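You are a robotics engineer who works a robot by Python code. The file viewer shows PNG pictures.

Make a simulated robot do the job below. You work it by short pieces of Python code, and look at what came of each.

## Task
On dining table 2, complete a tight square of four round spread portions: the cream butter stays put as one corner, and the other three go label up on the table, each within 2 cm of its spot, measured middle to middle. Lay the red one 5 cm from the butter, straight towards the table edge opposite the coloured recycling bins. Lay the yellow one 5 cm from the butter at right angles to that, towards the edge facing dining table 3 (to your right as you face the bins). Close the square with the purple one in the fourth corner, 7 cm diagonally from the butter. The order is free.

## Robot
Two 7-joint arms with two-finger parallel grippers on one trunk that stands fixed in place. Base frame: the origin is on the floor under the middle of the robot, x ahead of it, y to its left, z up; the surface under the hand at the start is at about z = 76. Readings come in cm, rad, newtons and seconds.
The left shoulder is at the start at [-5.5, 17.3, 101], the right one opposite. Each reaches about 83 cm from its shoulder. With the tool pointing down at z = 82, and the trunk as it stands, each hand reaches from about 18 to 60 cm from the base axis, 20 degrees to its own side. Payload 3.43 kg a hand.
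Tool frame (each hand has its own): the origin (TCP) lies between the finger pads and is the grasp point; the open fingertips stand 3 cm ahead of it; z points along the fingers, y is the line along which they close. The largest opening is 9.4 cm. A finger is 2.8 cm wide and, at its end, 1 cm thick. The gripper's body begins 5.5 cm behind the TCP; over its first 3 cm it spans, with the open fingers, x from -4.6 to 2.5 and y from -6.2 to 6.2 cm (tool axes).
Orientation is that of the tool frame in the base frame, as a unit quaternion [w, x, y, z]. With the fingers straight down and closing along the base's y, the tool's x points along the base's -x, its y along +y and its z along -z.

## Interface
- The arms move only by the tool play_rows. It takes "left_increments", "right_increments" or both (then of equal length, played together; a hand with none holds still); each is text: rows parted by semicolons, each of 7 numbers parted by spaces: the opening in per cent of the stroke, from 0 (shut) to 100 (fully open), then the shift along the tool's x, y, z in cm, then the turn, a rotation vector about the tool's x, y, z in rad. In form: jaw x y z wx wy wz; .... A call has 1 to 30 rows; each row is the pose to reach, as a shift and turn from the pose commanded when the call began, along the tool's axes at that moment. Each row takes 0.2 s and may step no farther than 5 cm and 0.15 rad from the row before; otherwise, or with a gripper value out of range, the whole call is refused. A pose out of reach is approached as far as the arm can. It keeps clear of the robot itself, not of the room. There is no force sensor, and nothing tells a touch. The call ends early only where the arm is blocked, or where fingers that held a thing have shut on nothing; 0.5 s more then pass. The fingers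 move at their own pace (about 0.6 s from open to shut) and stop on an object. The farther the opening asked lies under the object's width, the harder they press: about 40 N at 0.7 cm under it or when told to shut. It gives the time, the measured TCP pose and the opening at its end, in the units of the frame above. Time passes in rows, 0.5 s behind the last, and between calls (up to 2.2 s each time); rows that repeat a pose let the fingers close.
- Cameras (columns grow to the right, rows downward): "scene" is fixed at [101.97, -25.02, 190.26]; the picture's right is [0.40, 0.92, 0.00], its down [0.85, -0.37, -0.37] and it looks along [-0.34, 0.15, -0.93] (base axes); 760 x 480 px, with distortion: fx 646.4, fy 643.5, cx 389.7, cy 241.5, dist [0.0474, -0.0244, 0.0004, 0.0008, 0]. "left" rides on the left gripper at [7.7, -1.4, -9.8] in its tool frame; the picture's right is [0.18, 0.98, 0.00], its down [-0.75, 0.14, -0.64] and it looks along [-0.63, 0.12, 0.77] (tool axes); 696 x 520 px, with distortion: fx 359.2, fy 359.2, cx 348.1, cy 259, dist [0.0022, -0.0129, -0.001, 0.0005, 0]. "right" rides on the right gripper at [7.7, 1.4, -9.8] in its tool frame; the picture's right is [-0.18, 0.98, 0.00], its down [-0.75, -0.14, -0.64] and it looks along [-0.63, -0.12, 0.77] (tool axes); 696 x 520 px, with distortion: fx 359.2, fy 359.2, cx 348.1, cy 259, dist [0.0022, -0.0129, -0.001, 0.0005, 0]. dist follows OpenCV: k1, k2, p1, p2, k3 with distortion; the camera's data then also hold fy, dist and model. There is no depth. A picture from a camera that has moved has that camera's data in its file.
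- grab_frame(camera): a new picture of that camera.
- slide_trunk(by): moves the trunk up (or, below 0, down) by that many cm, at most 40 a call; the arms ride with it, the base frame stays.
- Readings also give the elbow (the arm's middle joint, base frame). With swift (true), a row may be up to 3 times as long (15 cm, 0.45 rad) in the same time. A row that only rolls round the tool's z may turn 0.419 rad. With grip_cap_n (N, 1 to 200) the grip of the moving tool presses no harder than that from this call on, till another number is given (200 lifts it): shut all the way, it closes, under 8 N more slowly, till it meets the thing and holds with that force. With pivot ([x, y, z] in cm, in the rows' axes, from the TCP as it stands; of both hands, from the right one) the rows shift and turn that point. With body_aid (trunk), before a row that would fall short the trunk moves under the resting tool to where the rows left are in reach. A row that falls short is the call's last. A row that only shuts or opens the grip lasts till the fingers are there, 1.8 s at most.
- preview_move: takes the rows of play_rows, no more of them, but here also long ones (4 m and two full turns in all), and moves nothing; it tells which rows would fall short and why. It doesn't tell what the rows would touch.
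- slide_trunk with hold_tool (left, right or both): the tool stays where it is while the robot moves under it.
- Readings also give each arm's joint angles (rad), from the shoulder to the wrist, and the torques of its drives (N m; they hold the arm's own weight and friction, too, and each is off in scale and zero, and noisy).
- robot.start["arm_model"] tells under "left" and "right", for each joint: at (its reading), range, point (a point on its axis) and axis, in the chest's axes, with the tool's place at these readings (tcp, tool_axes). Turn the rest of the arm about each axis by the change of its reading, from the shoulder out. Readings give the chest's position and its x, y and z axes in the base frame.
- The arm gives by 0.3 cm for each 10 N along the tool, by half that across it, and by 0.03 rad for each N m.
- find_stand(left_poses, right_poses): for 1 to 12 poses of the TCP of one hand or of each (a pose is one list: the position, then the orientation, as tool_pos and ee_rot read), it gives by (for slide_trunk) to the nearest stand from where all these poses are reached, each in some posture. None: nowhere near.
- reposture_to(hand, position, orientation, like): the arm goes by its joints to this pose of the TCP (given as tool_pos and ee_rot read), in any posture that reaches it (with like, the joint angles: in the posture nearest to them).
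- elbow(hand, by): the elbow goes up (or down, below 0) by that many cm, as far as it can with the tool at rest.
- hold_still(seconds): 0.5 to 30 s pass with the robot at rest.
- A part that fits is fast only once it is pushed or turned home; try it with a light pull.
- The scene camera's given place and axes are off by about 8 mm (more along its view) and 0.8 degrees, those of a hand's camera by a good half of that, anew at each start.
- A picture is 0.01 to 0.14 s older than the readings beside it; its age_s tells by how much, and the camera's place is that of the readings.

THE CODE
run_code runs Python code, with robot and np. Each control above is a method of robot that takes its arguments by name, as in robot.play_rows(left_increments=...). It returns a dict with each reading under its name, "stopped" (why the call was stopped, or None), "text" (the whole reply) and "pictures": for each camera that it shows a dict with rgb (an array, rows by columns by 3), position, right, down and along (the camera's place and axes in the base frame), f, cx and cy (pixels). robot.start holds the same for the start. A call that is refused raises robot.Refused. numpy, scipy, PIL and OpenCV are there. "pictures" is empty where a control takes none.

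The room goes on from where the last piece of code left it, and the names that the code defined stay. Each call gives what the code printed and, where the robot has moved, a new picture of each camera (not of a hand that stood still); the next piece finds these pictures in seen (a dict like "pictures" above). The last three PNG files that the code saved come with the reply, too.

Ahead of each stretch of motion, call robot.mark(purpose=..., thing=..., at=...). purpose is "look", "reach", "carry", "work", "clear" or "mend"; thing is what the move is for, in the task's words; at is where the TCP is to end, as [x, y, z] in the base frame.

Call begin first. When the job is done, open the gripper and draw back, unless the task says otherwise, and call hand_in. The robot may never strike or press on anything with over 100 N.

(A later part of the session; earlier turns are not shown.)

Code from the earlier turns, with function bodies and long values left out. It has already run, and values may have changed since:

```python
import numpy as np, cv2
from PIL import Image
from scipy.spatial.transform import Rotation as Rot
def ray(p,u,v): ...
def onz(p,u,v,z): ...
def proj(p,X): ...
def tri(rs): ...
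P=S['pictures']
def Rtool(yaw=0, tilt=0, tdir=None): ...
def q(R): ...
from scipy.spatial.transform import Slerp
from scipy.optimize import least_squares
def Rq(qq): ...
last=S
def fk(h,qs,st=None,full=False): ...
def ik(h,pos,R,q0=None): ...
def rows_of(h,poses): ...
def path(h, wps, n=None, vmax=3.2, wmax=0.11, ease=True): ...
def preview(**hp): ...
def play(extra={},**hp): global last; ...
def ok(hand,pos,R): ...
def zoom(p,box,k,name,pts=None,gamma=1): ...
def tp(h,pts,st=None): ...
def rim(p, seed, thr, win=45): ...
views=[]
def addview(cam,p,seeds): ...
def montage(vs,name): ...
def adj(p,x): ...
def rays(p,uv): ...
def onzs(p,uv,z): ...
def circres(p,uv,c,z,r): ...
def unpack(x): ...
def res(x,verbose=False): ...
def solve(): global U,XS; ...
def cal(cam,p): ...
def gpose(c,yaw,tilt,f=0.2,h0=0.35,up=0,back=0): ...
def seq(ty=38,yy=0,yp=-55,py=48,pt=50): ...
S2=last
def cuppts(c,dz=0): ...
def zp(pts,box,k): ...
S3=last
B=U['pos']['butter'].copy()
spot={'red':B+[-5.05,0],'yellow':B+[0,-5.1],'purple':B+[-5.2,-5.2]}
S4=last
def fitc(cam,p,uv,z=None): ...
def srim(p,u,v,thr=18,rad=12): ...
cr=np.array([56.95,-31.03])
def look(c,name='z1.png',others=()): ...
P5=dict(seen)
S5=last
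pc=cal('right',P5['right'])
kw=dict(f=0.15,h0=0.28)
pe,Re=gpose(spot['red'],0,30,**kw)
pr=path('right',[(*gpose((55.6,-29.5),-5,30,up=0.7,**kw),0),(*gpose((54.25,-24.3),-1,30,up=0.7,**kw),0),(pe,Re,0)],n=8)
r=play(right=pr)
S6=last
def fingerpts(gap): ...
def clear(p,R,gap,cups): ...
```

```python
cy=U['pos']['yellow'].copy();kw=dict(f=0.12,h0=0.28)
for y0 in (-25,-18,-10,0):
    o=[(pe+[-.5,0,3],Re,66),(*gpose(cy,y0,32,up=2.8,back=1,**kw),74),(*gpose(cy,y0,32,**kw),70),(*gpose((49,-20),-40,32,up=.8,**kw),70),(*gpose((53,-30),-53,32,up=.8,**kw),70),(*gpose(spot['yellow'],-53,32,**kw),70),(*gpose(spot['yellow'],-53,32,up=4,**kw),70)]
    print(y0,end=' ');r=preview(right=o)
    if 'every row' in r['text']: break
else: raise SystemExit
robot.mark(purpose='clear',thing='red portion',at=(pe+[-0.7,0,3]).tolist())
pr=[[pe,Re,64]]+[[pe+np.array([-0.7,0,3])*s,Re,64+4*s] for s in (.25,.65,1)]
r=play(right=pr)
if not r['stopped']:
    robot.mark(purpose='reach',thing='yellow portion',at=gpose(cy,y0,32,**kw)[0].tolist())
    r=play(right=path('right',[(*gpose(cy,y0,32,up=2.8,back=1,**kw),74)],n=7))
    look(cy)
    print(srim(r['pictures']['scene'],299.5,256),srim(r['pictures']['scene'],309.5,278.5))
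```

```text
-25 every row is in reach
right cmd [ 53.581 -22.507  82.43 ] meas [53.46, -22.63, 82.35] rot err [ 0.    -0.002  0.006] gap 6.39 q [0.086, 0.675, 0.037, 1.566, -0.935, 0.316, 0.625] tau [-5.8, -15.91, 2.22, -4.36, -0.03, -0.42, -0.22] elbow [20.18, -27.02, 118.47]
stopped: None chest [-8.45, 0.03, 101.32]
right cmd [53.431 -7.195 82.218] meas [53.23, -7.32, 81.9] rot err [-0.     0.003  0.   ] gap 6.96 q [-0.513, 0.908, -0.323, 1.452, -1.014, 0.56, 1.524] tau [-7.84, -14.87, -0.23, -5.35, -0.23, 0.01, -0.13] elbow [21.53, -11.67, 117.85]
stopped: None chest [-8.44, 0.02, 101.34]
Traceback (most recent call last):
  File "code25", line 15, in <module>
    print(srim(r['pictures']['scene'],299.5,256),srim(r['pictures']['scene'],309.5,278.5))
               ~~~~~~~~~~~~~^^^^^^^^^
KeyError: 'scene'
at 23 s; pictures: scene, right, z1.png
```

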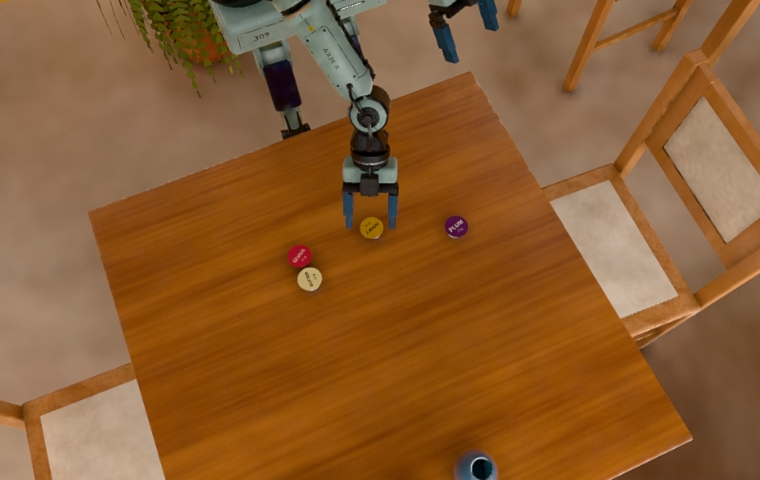

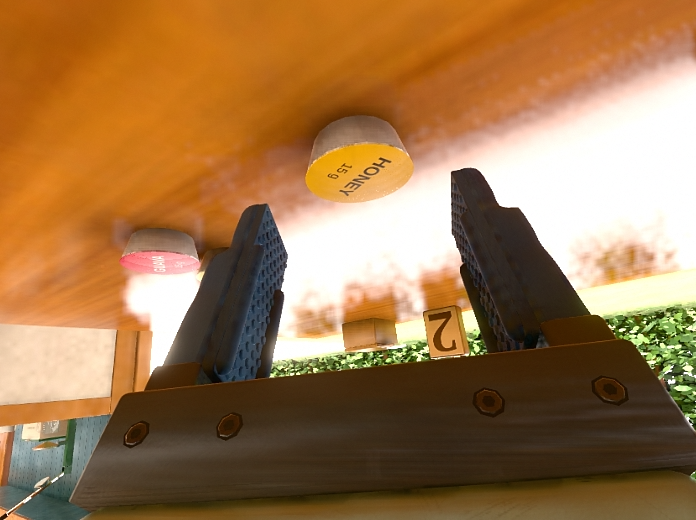

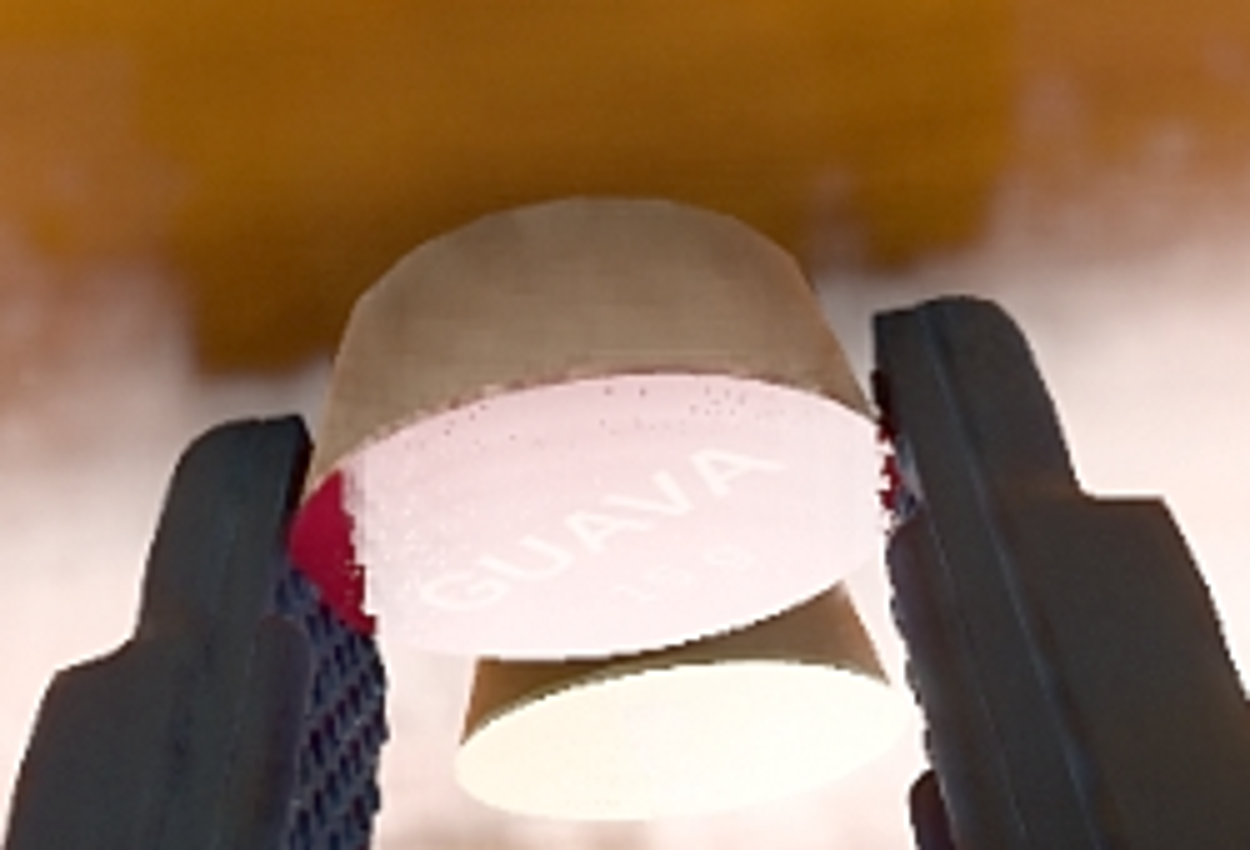

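```python
P7=dict(seen);S7=last
print(srim(seen['scene'],299.5,256),srim(seen['scene'],309.5,278.5))
pc=cal('right',seen['right'])
zoom(seen['right'],(290,100,430,220),7,'z1.png',proj(pc,cuppts(cy)))
rr_=srim(seen['scene'],299.5,256)[0]
zoom(seen['right'],(110,215,215,290),9,'z2.png',proj(pc,cuppts(rr_)))
print(seen['right']['position'],tp('right',[[7.7,1.4,-9.8]]),fk('right',last['right_joint angles'])[0])
for s in (S2,S3,S4,S5,S6): print(fk('right',s['right_joint angles'],s)[0]-s['right_tool_pos'])
```

```text
(array([ 54.687, -22.558]), 0.5180472933438353) (array([ 59.749, -22.472]), 0.2882610849483388)
[43.26 -1.   86.24] [[43.207 -1.096 86.155]] [53.296 -7.249 81.877]
[-0.025  0.116 -0.058]
[ 0.039  0.028 -0.142]
[ 0.009  0.002 -0.084]
[ 0.109 -0.016 -0.07 ]
[ 0.023  0.034 -0.072]
at 23 s; pictures: z1.png, z2.png
```

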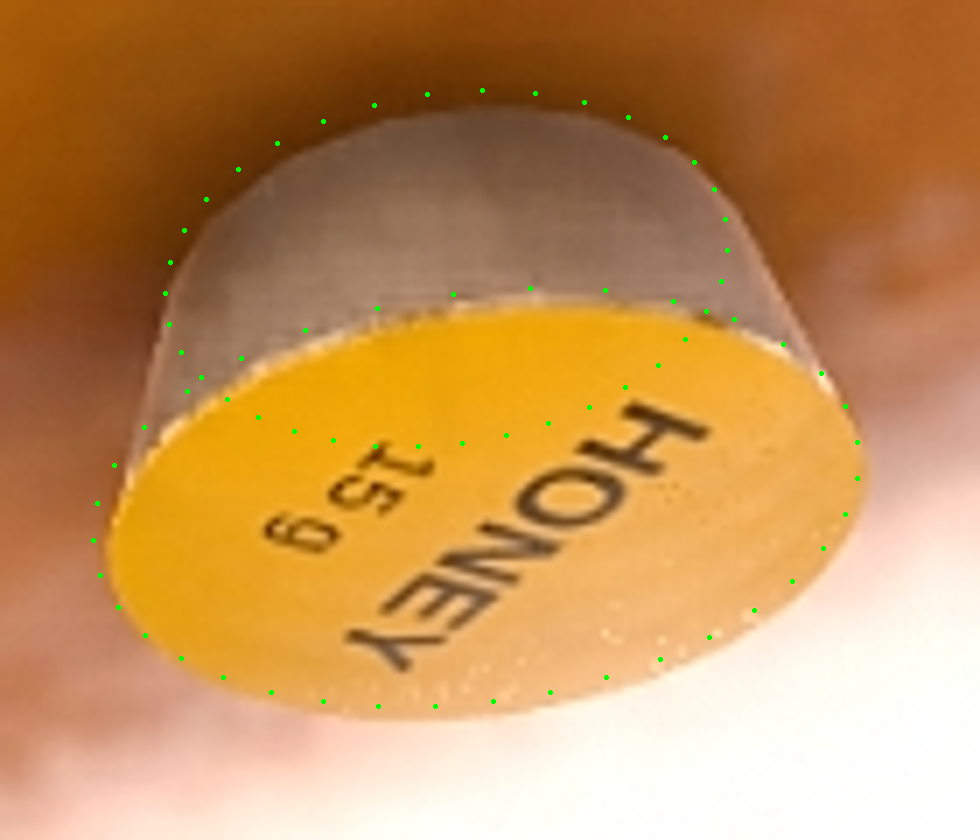

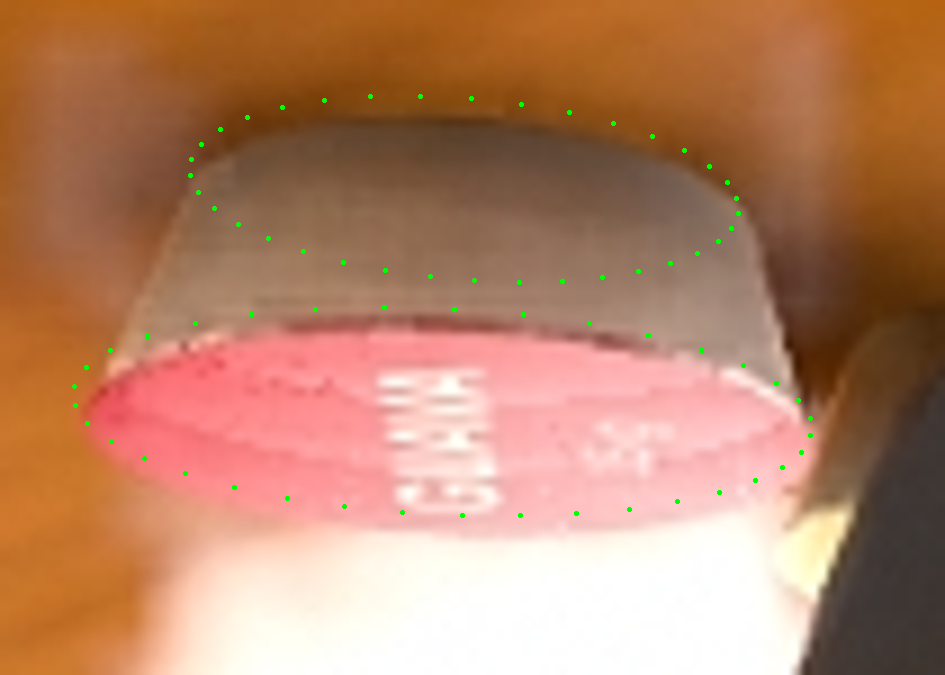

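```python
kw=dict(f=0.05,h0=0.33)
pg,Rg=gpose(cy+[0.03,0.05],-25,32,**kw)
pr=path('right',[(pg,Rg,68)],n=4)+[[pg,Rg,68],[pg,Rg,0]]
robot.mark(purpose='reach',thing='yellow portion',at=pg.tolist())
r=play(right=pr,extra=dict(grip_cap_n=3))
```

```text
right cmd [54.431 -7.597 79.468] meas [54.42, -7.6, 79.32] rot err [-0.001 -0.002 -0.002] gap 4.31 q [-0.478, 0.981, -0.325, 1.386, -1.011, 0.536, 1.522] tau [-7.65, -15.88, -0.44, -5.08, -0.3, -0.07, -0.17] elbow [22.87, -10.96, 115.55]
stopped: None chest [-8.44, 0.03, 101.34]
at 26 s; pictures: scene, right
```

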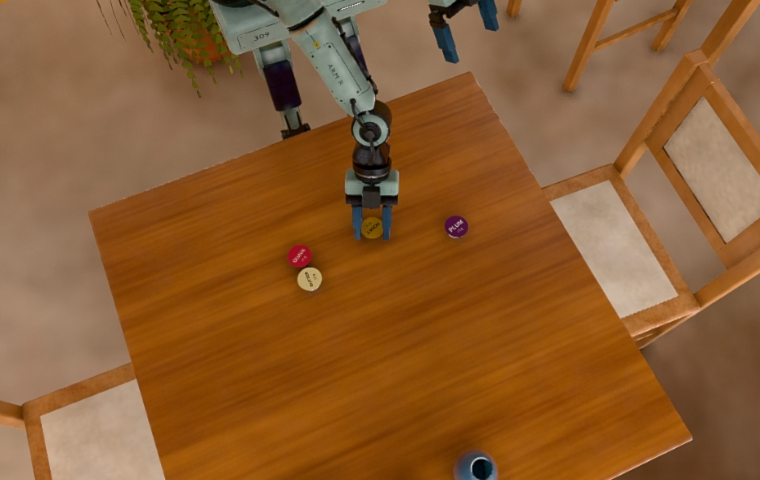

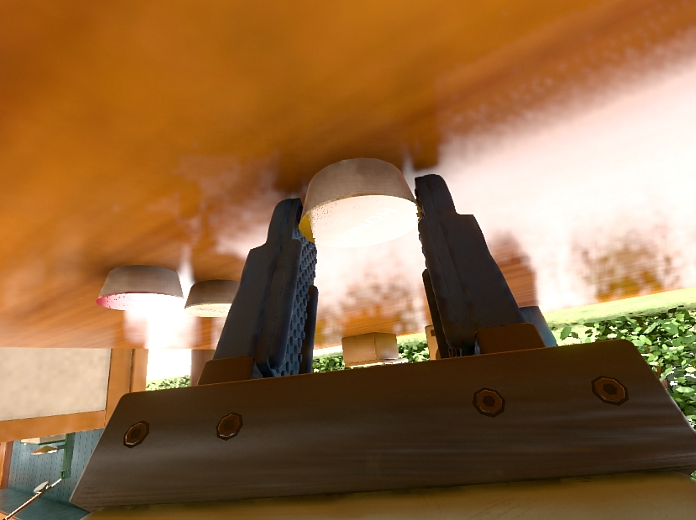

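```python
P8=dict(seen);S8=last
RED=np.array([54.70,-22.55])
spot['yellow']=B+[0.05,-5.1]
pe,Re=gpose(spot['yellow'],-54,32,f=0.08,h0=0.28)
wp=[((49.3,-16.5),-34,.9),((47.6,-23.3),-42,.9),((51.3,-29.6),-50,.9),((57.6,-29.3),-54,.8)]
pr=path('right',[(*gpose(c,y,32,up=u,**kw),0) for c,y,u in wp]+[(pe,Re,0)],n=16)
cin=Rg.inv().apply(np.r_[cy+[0.03,0.05],U['zt']]-pg)
worst=9
for p_,R_,_ in pr:
    c=(p_+R_.apply(cin));a=clear(p_,R_,4.3,[B,RED]);b=np.array([np.linalg.norm(c[:2]-x)-4.55 for x in (B,RED)])
    print(c,a,b);worst=min(worst,a.min(),b.min())
r=preview(right=pr)
if worst>0.45 and 'every row' in r['text']:
    robot.mark(purpose='carry',thing='yellow portion',at=pe.tolist())
    r=play(right=pr)
```

```text
[54.032 -8.691 76.011] [8.855 7.686] [10.41   9.326]
[53.019 -9.925 76.21 ] [8.363 6.513] [9.729 8.187]
[ 51.895 -11.47   76.424] [7.998 5.275] [9.008 6.88 ]
[ 50.765 -13.301  76.614] [7.885 4.196] [8.327 5.501]
[ 49.738 -15.386  76.735] [7.868 3.57 ] [7.752 4.165]
[ 48.868 -17.716  76.752] [7.112 3.318] [7.357 3.025]
[ 48.05  -20.341  76.752] [6.325 2.176] [7.367 2.457]
[ 47.609 -22.975  76.752] [6.094 1.337] [7.618 2.554]
[ 48.144 -25.809  76.752] [5.956 1.592] [7.534 2.771]
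[ 49.675 -28.54   76.752] [6.061 2.014] [7.209 3.269]
[ 51.433 -29.6    76.752] [5.111 2.013] [6.394 3.22 ]
[ 53.64  -29.558  76.737] [3.382 2.055] [4.791 2.538]
[ 55.999 -29.442  76.699] [2.081 3.027] [3.343 2.464]
[ 57.783 -29.265  76.638] [1.732 3.842] [2.493 2.839]
[ 58.984 -28.471  76.248] [1.181 4.004] [1.465 2.758]
[ 59.801 -27.583  75.802] [0.718 3.296] [0.526 2.616]
every row is in reach
right cmd [ 59.535 -27.217  79.418] meas [59.6, -27.09, 79.5] rot err [-0.003  0.003  0.   ] gap 4.31 q [-0.129, 1.08, -0.288, 0.911, -0.764, 0.81, 1.381] tau [-7.28, -17.59, -0.39, -6.02, -0.37, -0.08, -0.21] elbow [25.66, -18.62, 109.42]
stopped: None chest [-8.44, 0.03, 101.35]
at 30 s; pictures: scene, right
```

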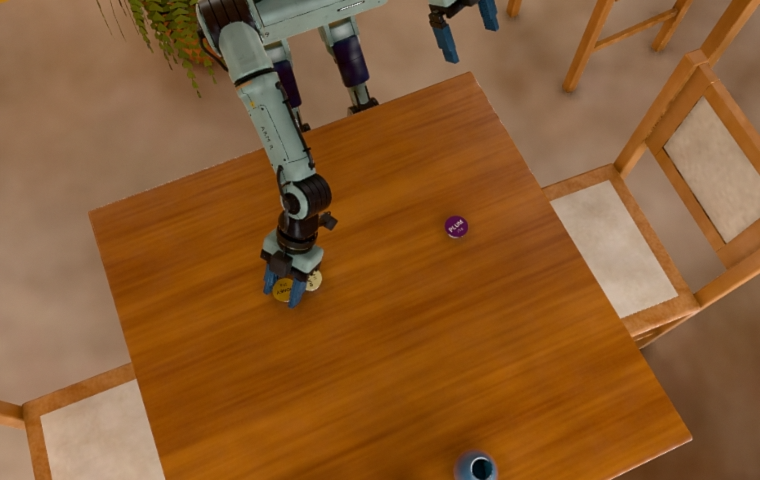

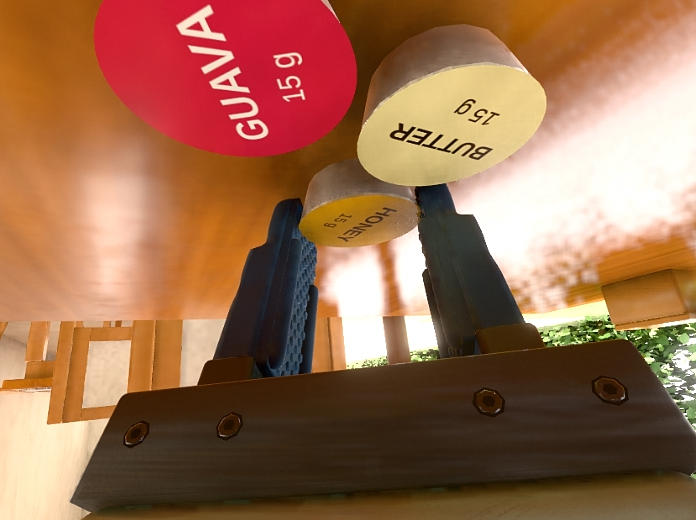

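```python
P9=dict(seen);S9=last
pc=cal('right',seen['right'])
zoom(seen['right'],(60,0,580,280),3,'z1.png',np.concatenate([proj(pc,cuppts(x)) for x in (spot['yellow'],B,RED)]))
Image.fromarray(seen['right']['rgb'][300:460,0:240][::-1,::-1]).resize((1200,800),Image.LANCZOS).save('z2.png')
for uv in [(0,388),(52,388),(50,422),(110,418)]:
    o,d=ray(pc,*uv);print(uv,o,np.degrees(np.arctan2(d[1],d[0])),np.degrees(np.arcsin(d[2])),onz(pc,*uv,76))
cp=U['pos']['purple'].copy()
for t in (44,47,50):
  for y in (42,46,50):
    kp=dict(f=0.05,h0=0.28)
    o=[(pe+[0,0,3],Re,60),(*gpose(cp,y,t,up=2.8,back=1.5,**kp),74),(*gpose(cp,y,t,**kp),70),(*gpose(cp,y,t,up=.8,back=1,**kp),70),(*gpose((48,-20),45,t,up=.8,**kp),70),(*gpose((51,-30),45,t,up=.8,**kp),70),(*gpose(spot['purple'],45,t,**kp),70),(*gpose(spot['purple'],45,t,up=4,back=3,**kp),70)]
    print(t,y,end=' ');r=preview(right=o)
```

```text
(0, 388) [ 53.543 -16.979  83.05 ] -106.13826335285054 -2.1149802353872116 [   0.479 -200.363   76.   ]
(52, 388) [ 53.543 -16.979  83.05 ] -101.4149182706611 -1.7653218977080112 [   8.27  -241.206   76.   ]
(50, 422) [ 53.543 -16.979  83.05 ] -101.18017570865821 2.0332280047137954 [ 92.048 177.842  76.   ]
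(110, 418) [ 53.543 -16.979  83.05 ] -95.17629512683872 2.3398434870200666 [ 69.11 154.86  76.  ]
44 42 every row is in reach
44 46 every row is in reach
44 50 every row is in reach
47 42 every row is in reach
47 46 every row is in reach
47 50 every row is in reach
50 42 every row is in reach
50 46 every row is in reach
50 50 every row is in reach
at 30 s; pictures: scene, z1.png, z2.png
```

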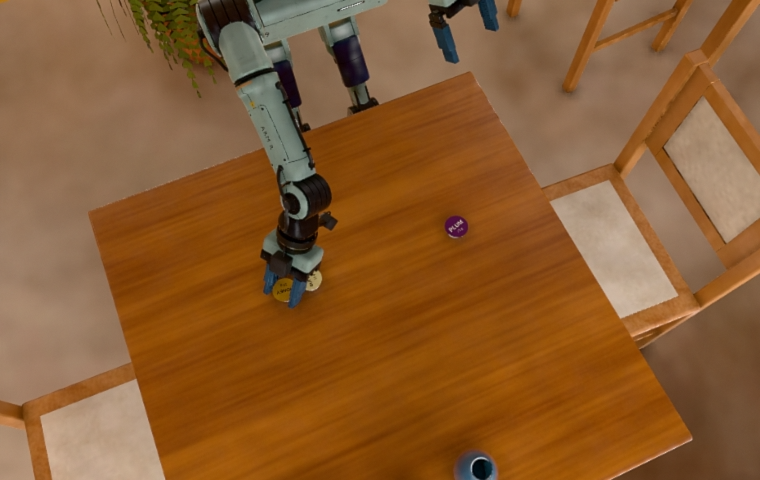

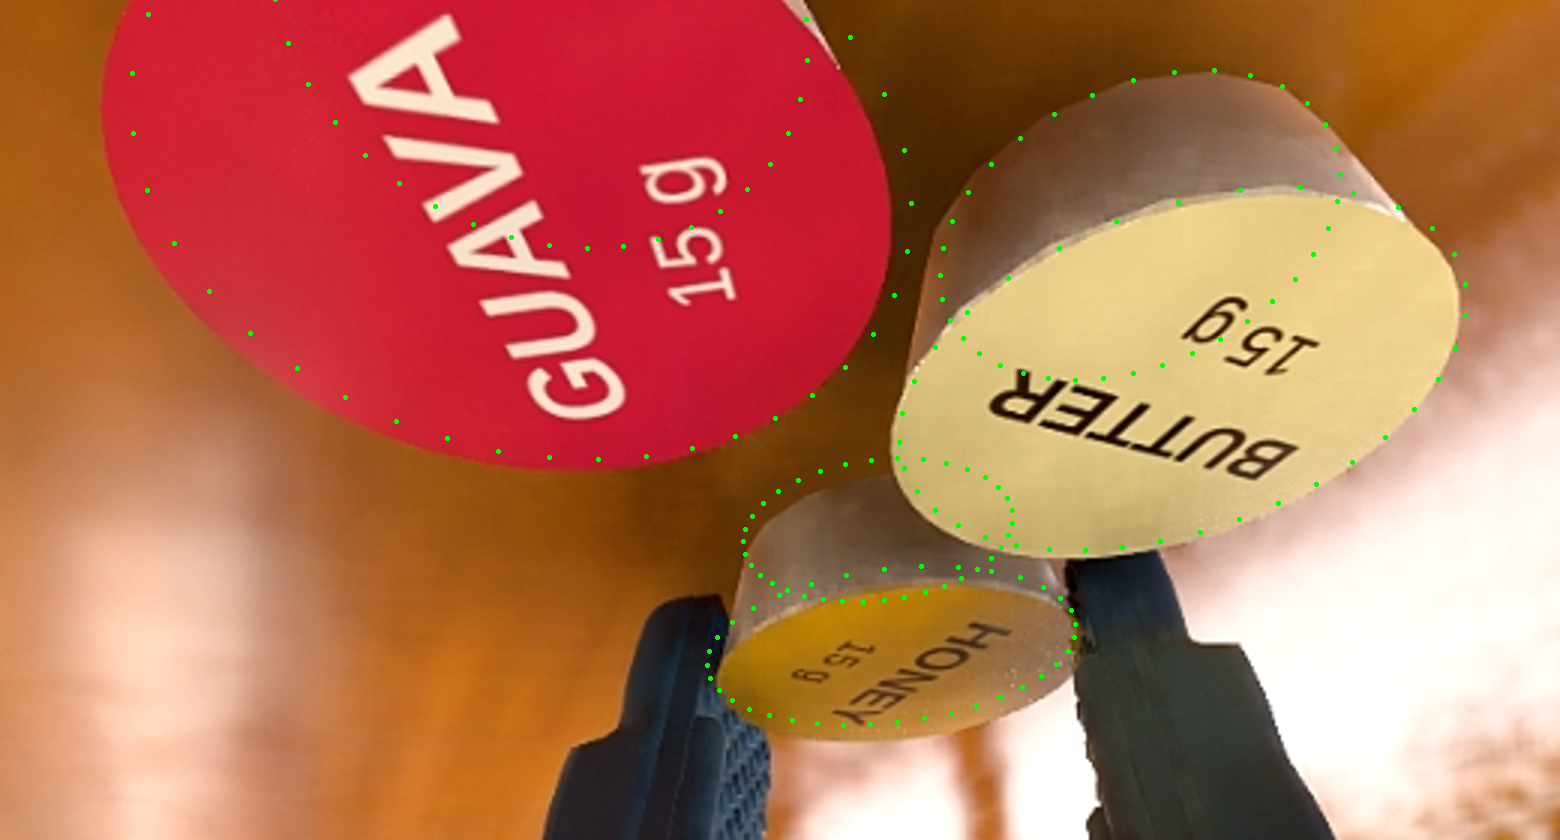

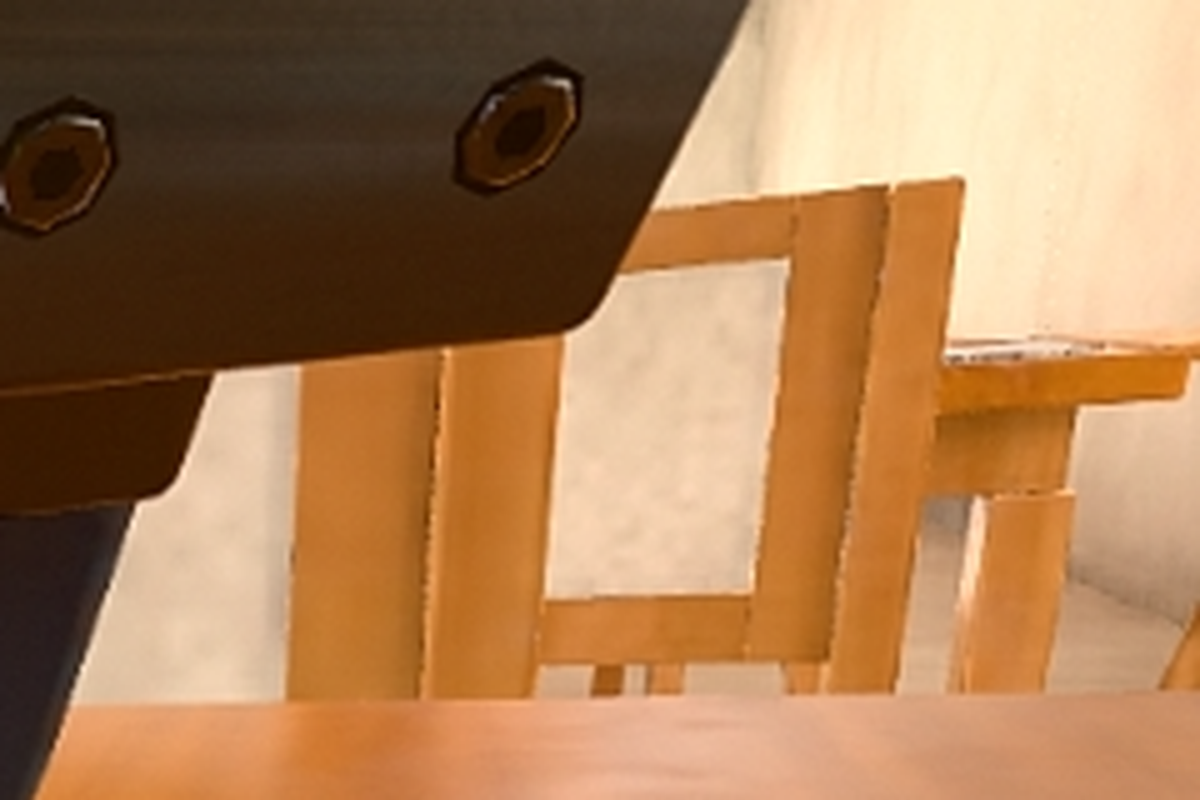

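```python
robot.mark(purpose='clear',thing='yellow portion',at=(pe+[0,0,3]).tolist())
pr=[[pe,Re,60]]+[[pe+np.array([0,0,3])*s,Re,60] for s in (.25,.65,1)]
r=play(right=pr)
kp=dict(f=0.0,h0=0.3)
if not r['stopped']:
    pa,Ra=gpose(cp,45,47,up=2.8,back=1.5,**kp)
    Rm=Slerp([0,1],Rot.concatenate([Re,Ra]))(0.5)
    pr=path('right',[((57.5,-11.5,84),Rm,67),(pa,Ra,74)],n=16)
    print(max((b[1]*a[1].inv()).magnitude() for a,b in zip(pr,pr[1:])))
    if 'every row' in preview(right=pr)['text']:
        robot.mark(purpose='reach',thing='purple portion',at=gpose(cp,45,47,**kp)[0].tolist())
        r=play(right=pr)
```

```text
right cmd [ 59.535 -27.217  82.418] meas [59.62, -27.15, 82.43] rot err [-0.002  0.005 -0.   ] gap 5.6 q [-0.143, 1.03, -0.279, 0.913, -0.75, 0.852, 1.344] tau [-7.78, -18.03, -0.48, -6.18, -0.39, -0.09, -0.22] elbow [25.5, -18.66, 111.07]
stopped: None chest [-8.43, 0.03, 101.34]
0.13838309086434583
every row is in reach
right cmd [59.176  5.248 82.022] meas [59.25, 5.28, 81.96] rot err [-0.002 -0.     0.002] gap 6.8 q [0.133, 1.164, 0.716, 1.168, -1.124, 0.372, -0.037] tau [-7.58, -16.72, 5.36, -2.75, 0.07, -0.85, -0.13] elbow [26.25, -22.53, 105.76]
stopped: None chest [-8.45, 0.03, 101.32]
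at 35 s; pictures: scene, right
```

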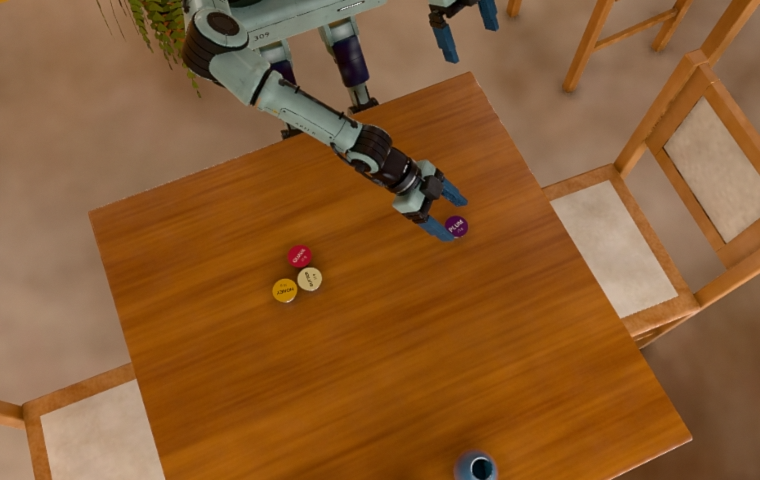

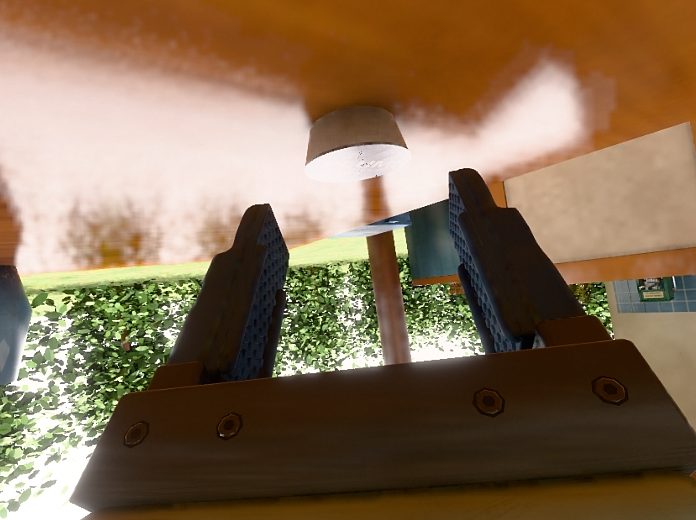

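```python
P10=dict(seen);S10=last
RED=srim(seen['scene'],299.5,256)[0];YEL=srim(seen['scene'],284.5,290,thr=11,rad=11)[0]
print(RED,YEL,srim(seen['scene'],309.5,278.5))
pc=cal('right',seen['right'])
zoom(seen['right'],(290,90,430,200),7,'z1.png',proj(pc,cuppts(cp)))
zoom(seen['scene'],(255,230,345,315),10,'z3.png',proj(cal('scene',seen['scene']),np.concatenate([cuppts(x)[:36] for x in (RED,YEL,B)])),0.7)
for d in (5.1,5.25,5.4,5.5):
    p_,R_=gpose(B-d,45,47,f=0.08,h0=0.3)
    print(d,clear(p_,R_,4.3,[YEL,RED]),clear(p_,R_,5.2,[YEL,RED]))
```

```text
[ 54.687 -22.56 ] [ 59.969 -27.454] (array([ 59.744, -22.468]), 0.287160413105729)
5.1 [0.224 0.045] [0.191 0.02 ]
5.25 [0.372 0.162] [0.345 0.145]
5.4 [0.529 0.321] [0.506 0.307]
5.5 [0.629 0.421] [0.603 0.403]
at 35 s; pictures: z1.png, z3.png
```

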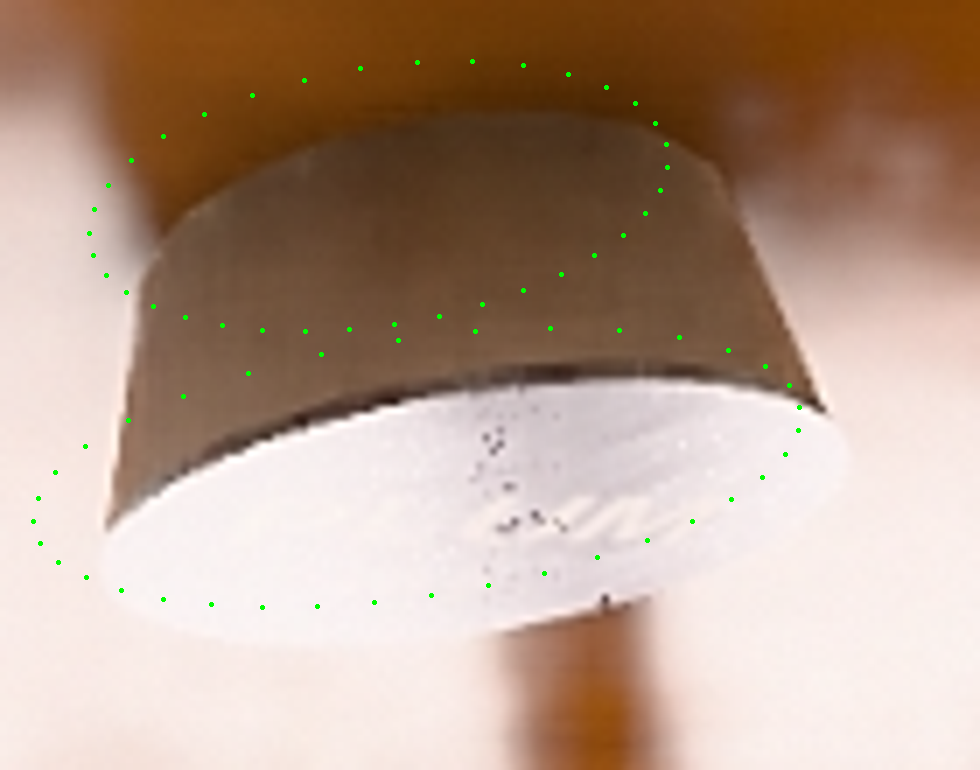

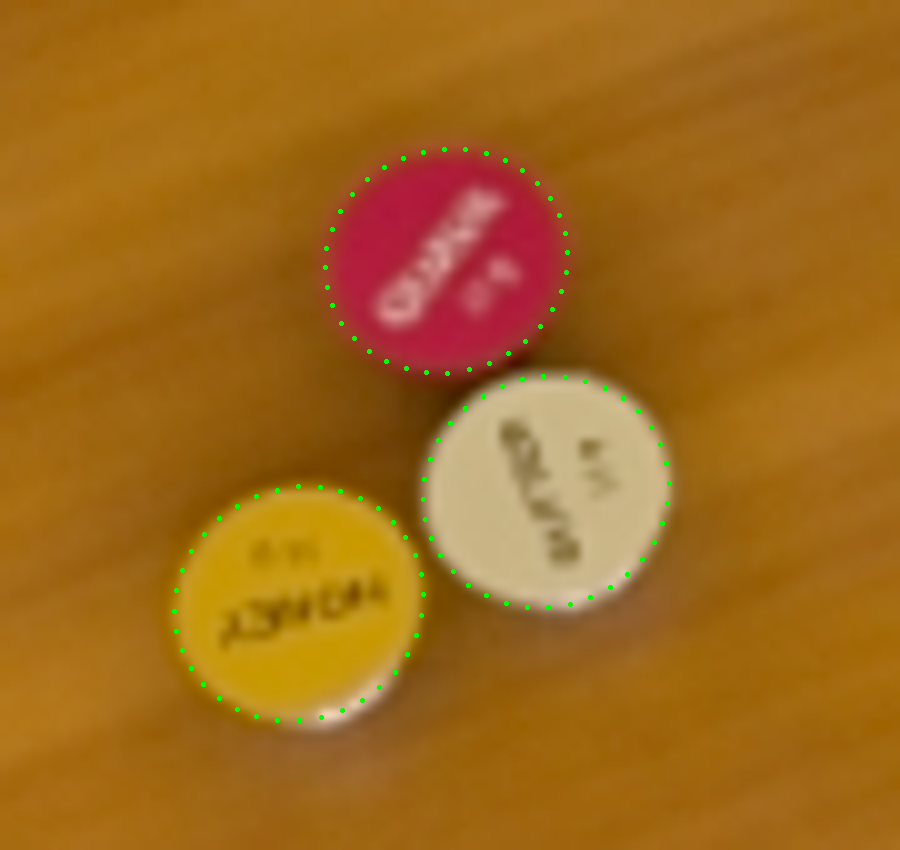

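```python
def fit3(pc,top,bot,c0):
    f=lambda x:np.r_[circres(pc,top,x[:2],x[2]+U['h'],U['r']),circres(pc,bot,x[:2],x[2],U['rb'])*0.5]
    s=least_squares(f,[*c0,U['zt']]);return s.x,np.sqrt(np.mean(s.fun**2))
top=zp([(104,540),(150,483),(240,440),(340,409),(450,385),(560,374),(650,375),(750,388),(822,413),(850,450),(825,503),(740,562),(650,597),(560,620),(500,632),(350,648),(220,635),(130,597)],(290,90),7)
bot=zp([(145,275),(200,205),(300,150),(400,122),(520,110),(630,122),(700,158)],(290,90),7)
print(fit3(pc,top,bot,cp),cp)
top=zp([(107,550),(130,478),(190,412),(300,352),(420,316),(560,302),(700,318),(800,362),(855,425),(867,470),(840,545),(760,622),(650,680),(520,713),(400,720),(280,706),(180,668),(122,605)],(290,100),7)
bot=zp([(172,290),(210,225),(290,160),(400,117),(500,105),(600,120),(680,155),(730,205)],(290,100),7)
print(fit3(cal('right',P7['right']),top,bot,cy),cy)
print(seen['right']['position'],tp('right',[[7.7,1.4,-9.8]]),fk('right',last['right_joint angles'])[0],last['right_tool_pos'])
zoom(seen['scene'],(385,155,485,255),9,'z3.png',proj(cal('scene',seen['scene']),np.r_[cuppts(cp)[:36],tp('right',[[x,y,3] for x in(-1.37,1.37) for y in (-4.45,-3.45,3.45,4.45)])]),0.7)
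```

```text
(array([61.026,  7.5  , 76.094]), np.float64(0.8475288779641531)) [61.113  7.185]
(array([54.886, -7.825, 75.913]), np.float64(0.325417325966798)) [54.811 -7.838]
[49.38 -2.31 83.19] [[49.491 -2.525 83.025]] [59.169  5.465 81.92 ] [59.25, 5.28, 81.96]
at 35 s; pictures: z3.png
```

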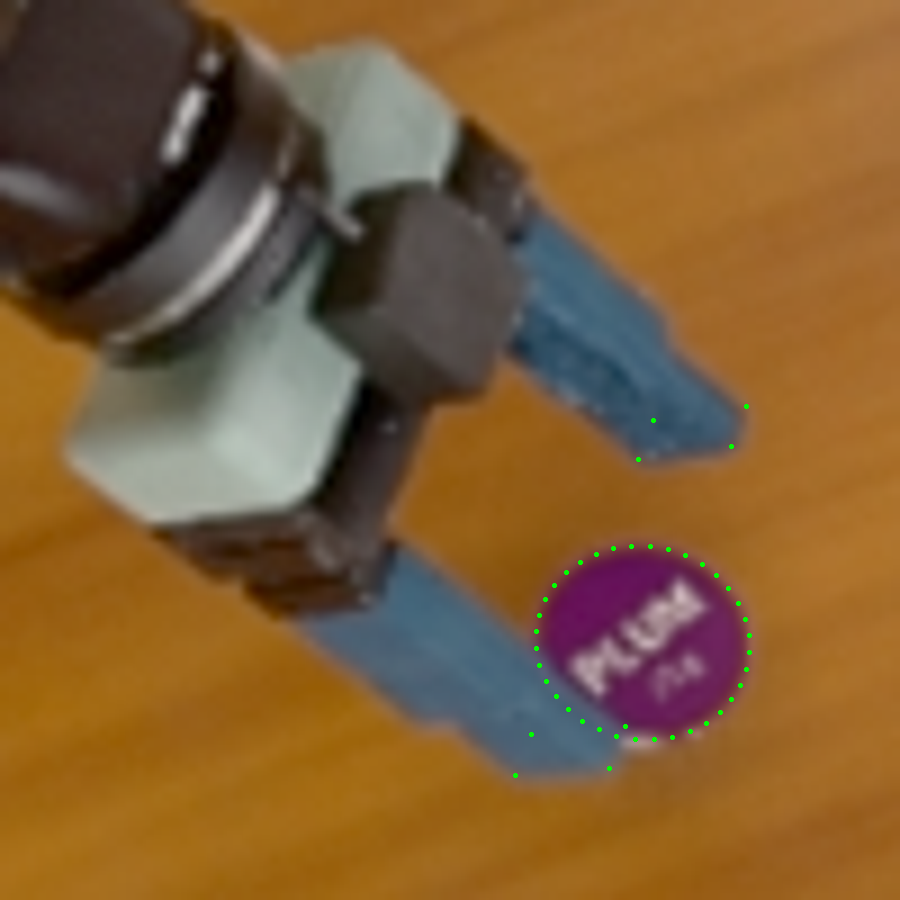

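```python
cp2=cp+[0.0,0.08];kp=dict(f=0.08,h0=0.34)
pg,Rg=gpose(cp2,45,47,**kp)
pr=path('right',[(pg,Rg,68)],n=4)+[[pg,Rg,68],[pg,Rg,0]]
if 'every row' in preview(right=pr)['text']:
    robot.mark(purpose='reach',thing='purple portion',at=pg.tolist())
    r=play(right=pr,extra=dict(grip_cap_n=3))
```

```text
every row is in reach
right cmd [60.18   6.332 79.262] meas [60.22, 6.16, 79.25] rot err [-0.002  0.004  0.005] gap 4.26 q [0.115, 1.264, 0.735, 1.051, -1.11, 0.384, -0.117] tau [-8.13, -17.38, 5.18, -2.35, 0.03, -0.87, -0.17] elbow [27.01, -21.08, 102.94]
stopped: None chest [-8.45, 0.03, 101.32]
at 39 s; pictures: scene, right
```

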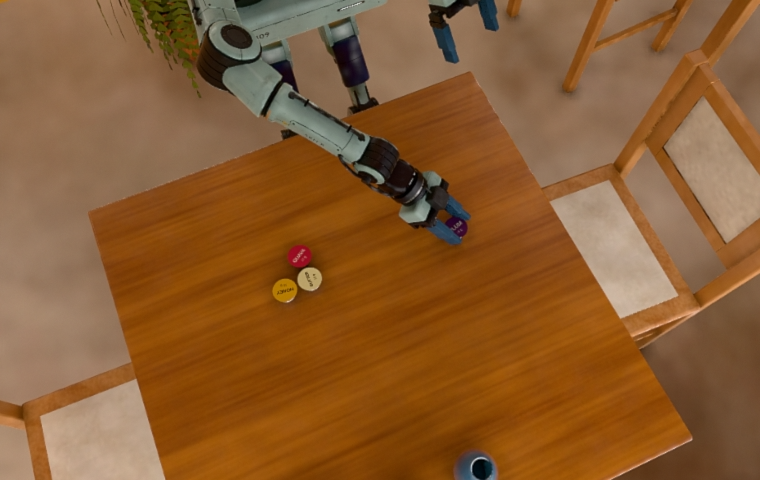

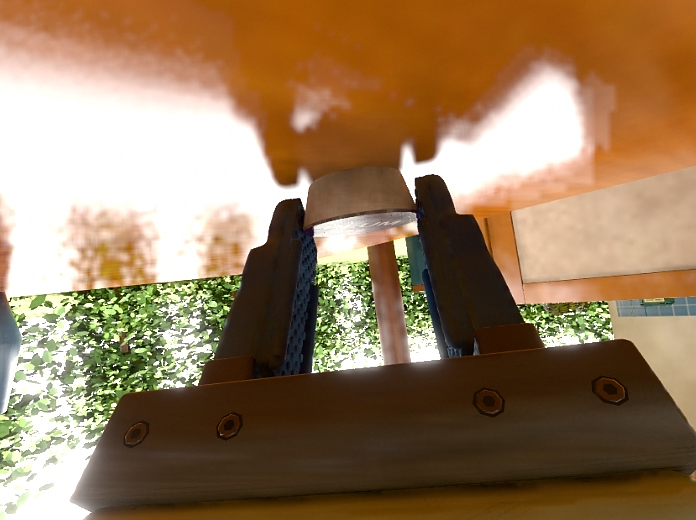

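```python
P11=dict(seen);S11=last
spot['purple']=B+[-5.15,-5.37]
pe,Re=gpose(spot['purple'],45,47,f=0.08,h0=0.31)
wp=[((58.8,3.2),43,.9),((49.2,-15.5),38,.9),((47.6,-23.3),40,.9),((49.9,-28.6),44,.9),((53,-29.3),45,.6)]
pr=path('right',[(*gpose(c,y,47,up=u,**kp),0) for c,y,u in wp]+[(pe,Re,0)],n=18)
pr=pr[:-1]+[[pr[-2][0]*0.35+pe*0.65,Re,0],pr[-1]]
cin=Rg.inv().apply(np.r_[cp2,U['zt']]-pg)
worst=9
for p_,R_,_ in pr:
    c=(p_+R_.apply(cin));a=clear(p_,R_,4.3,[B,RED,YEL]);b=np.array([np.linalg.norm(c[:2]-x)-4.55 for x in (B,RED,YEL)])
    cam=p_+R_.apply([8,1,-9.5])
    print(c,a,b,min(np.linalg.norm(cam[:2]-x) for x in (B,RED,YEL)).round(1));worst=min(worst,a.min(),b.min())
r=preview(right=pr)
if worst>0.15 and 'every row' in r['text']:
    robot.mark(purpose='carry',thing='purple portion',at=pe.tolist())
    r=play(right=pr)
```

```text
[60.449  6.122 76.183] [21.222 21.943 26.14 ] [24.087 24.705 29.029] 20.3
[59.591  4.624 76.586] [19.78  20.336 24.693] [22.582 23.073 27.53 ] 19.3
[58.578  2.799 76.752] [18.048 18.38  22.948] [20.784 21.106 25.734] 18.1
[57.373  0.701 76.752] [16.128 16.145 20.997] [18.782 18.866 23.724] 16.9
[55.985 -1.622 76.752] [14.178 13.738 18.966] [16.675 16.428 21.587] 15.8
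[54.479 -4.137 76.752] [12.357 11.279 16.967] [14.567 13.874 19.404] 15.1
[52.941 -6.811 76.752] [10.771  8.927 15.118] [12.567 11.296 17.256] 15.0
[51.477 -9.613 76.752] [ 9.274  6.846 13.46 ] [10.78   8.789 15.208] 15.3
[ 50.197 -12.513  76.752] [ 8.108  4.844 11.811] [ 9.288  6.455 13.303] 16.0
[ 49.206 -15.476  76.752] [ 6.985  3.217 10.313] [ 8.138  4.406 11.552] 16.9
[ 48.36  -18.508  76.752] [6.305 1.975 9.003] [ 7.539  2.963 10.106] 18.0
[ 47.736 -21.512  76.752] [6.483 1.885 7.798] [7.524 2.479 9.05 ] 19.4
[ 47.692 -24.326  76.752] [7.008 2.777 6.887] [7.662 2.664 8.119] 20.6
[ 48.68  -27.147  76.752] [7.39  3.899 5.737] [7.47  3.007 6.743] 21.3
[ 50.059 -28.681  76.75 ] [7.313 3.852 4.716] [6.956 3.123 5.435] 21.3
[ 52.179 -29.235  76.571] [6.304 2.706 3.073] [5.592 2.58  3.441] 20.3
[ 53.702 -29.012  76.261] [5.114 1.57  1.74 ] [4.344 1.976 1.908] 19.2
[ 54.297 -28.274  75.976] [4.198 0.68  0.844] [3.399 1.177 1.18 ] 18.2
[ 54.618 -27.877  75.822] [3.715 0.201 0.373] [2.89  0.768 0.817] 17.7
every row is in reach
right cmd [ 53.685 -28.81   79.232] meas [53.6, -28.55, 79.39] rot err [-0.006  0.004 -0.004] gap 4.26 q [0.368, 0.826, -0.054, 1.299, -2.206, -0.7, 1.152] tau [-6.02, -16.94, 1.34, -4.8, 0.55, -0.3, -0.14] elbow [20.43, -33.06, 112.27]
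stopped: None chest [-8.44, 0.03, 101.33]
at 43 s; pictures: scene, right
```

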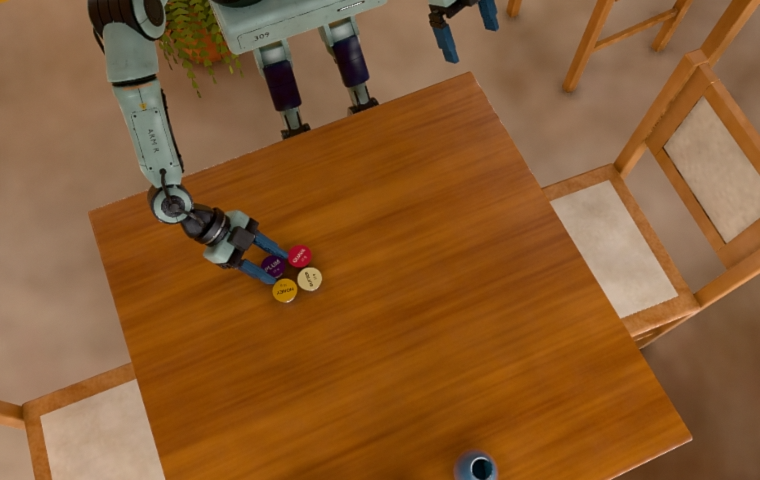

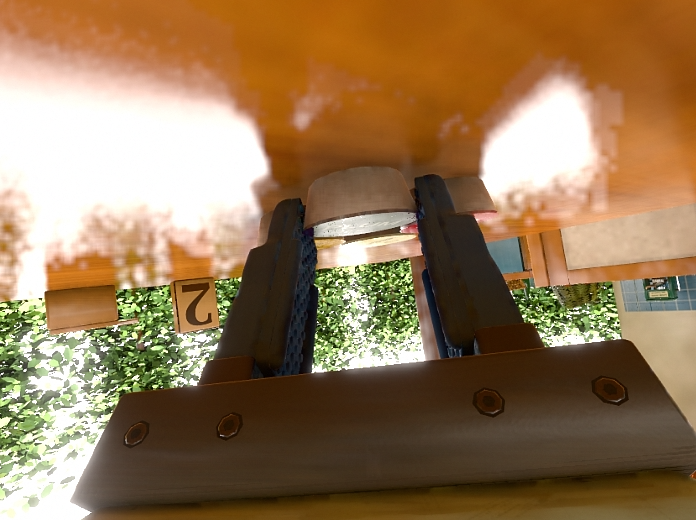

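```python
fw=np.array([1,1,0])/np.sqrt(2)
pf=pe-9*fw+[0,0,12]
robot.mark(purpose='clear',thing='purple portion',at=pf.tolist())
pr=[[pe,Re,56]]+path('right',[(pe-2.5*fw+[0,0,2.6],Re,57),(pf,Re,100)],n=8)
r=play(right=pr)
```

```text
right cmd [ 47.321 -35.174  91.232] meas [47.34, -34.98, 91.25] rot err [-0.002 -0.003 -0.006] gap 9.36 q [0.44, 0.489, -0.103, 1.466, -2.302, -0.895, 1.222] tau [-4.42, -15.26, 1.03, -5.31, 0.63, -0.42, -0.2] elbow [13.78, -34.11, 121.0]
stopped: None chest [-8.44, 0.03, 101.34]
at 46 s; pictures: scene, right
```

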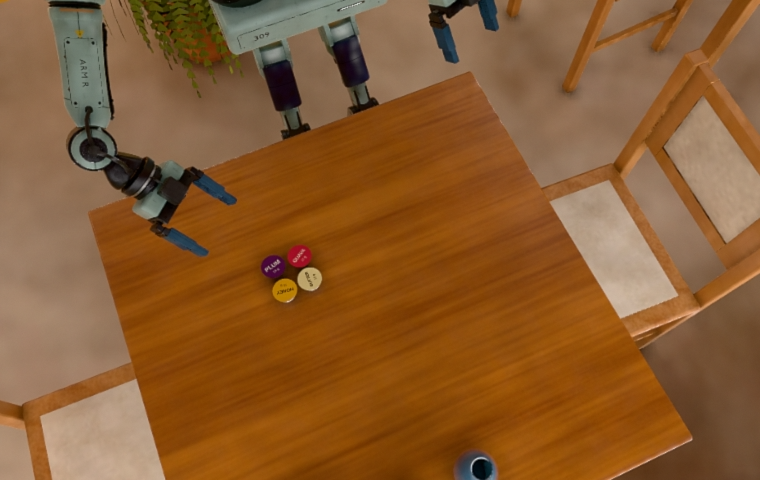

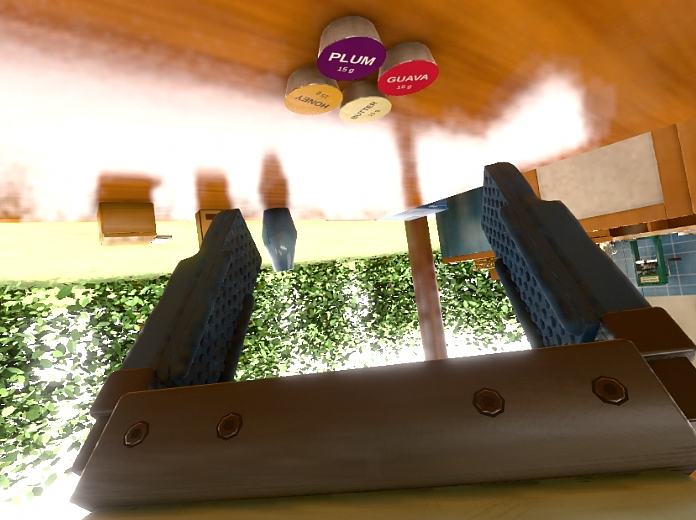

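```python
sc=seen['scene']
F={'butter':srim(sc,309.5,278.5),'red':srim(sc,299.5,256),'yellow':srim(sc,284.5,290,thr=11,rad=11),'purple':srim(sc,273,266.5,thr=22,rad=11)}
b0=fitc('scene',P['scene'],views[0][2]['butter'])[0]
print('butter moved',F['butter'][0]-b0)
for n,t in dict(red=(-5,0),yellow=(0,-5),purple=(-5,-5)).items():
    d=F[n][0]-F['butter'][0];print(n,d,'dist',np.linalg.norm(d).round(2),'err',np.linalg.norm(d-t).round(2),'fit',round(F[n][1],2))
zoom(sc,(245,230,340,315),10,'z3.png',proj(cal('scene',sc),np.concatenate([cuppts(x[0])[:36] for x in F.values()])),0.7)
```

```text
butter moved [-0.013 -0.003]
red [-5.053 -0.089] dist 5.05 err 0.1 fit 0.47
yellow [ 0.21  -4.984] dist 4.99 err 0.21 fit 0.14
purple [-5.053 -5.34 ] dist 7.35 err 0.34 fit 0.43
at 46 s; pictures: z3.png
```

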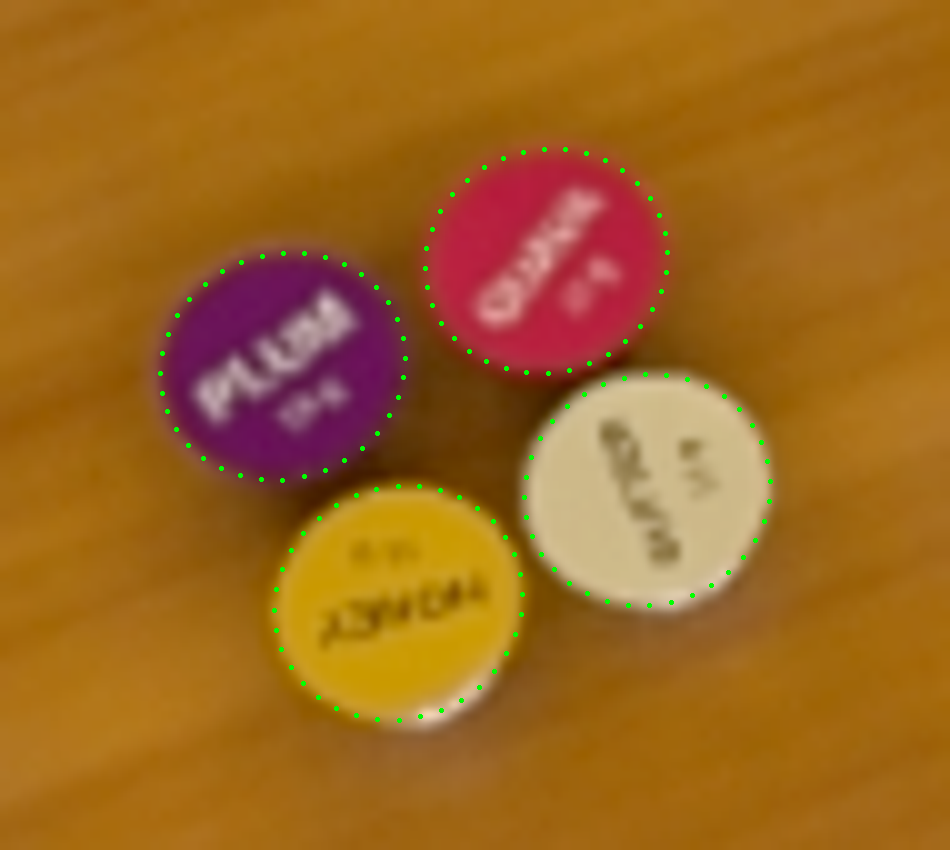

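Request:
hand_in()

```text
Handed in.
```

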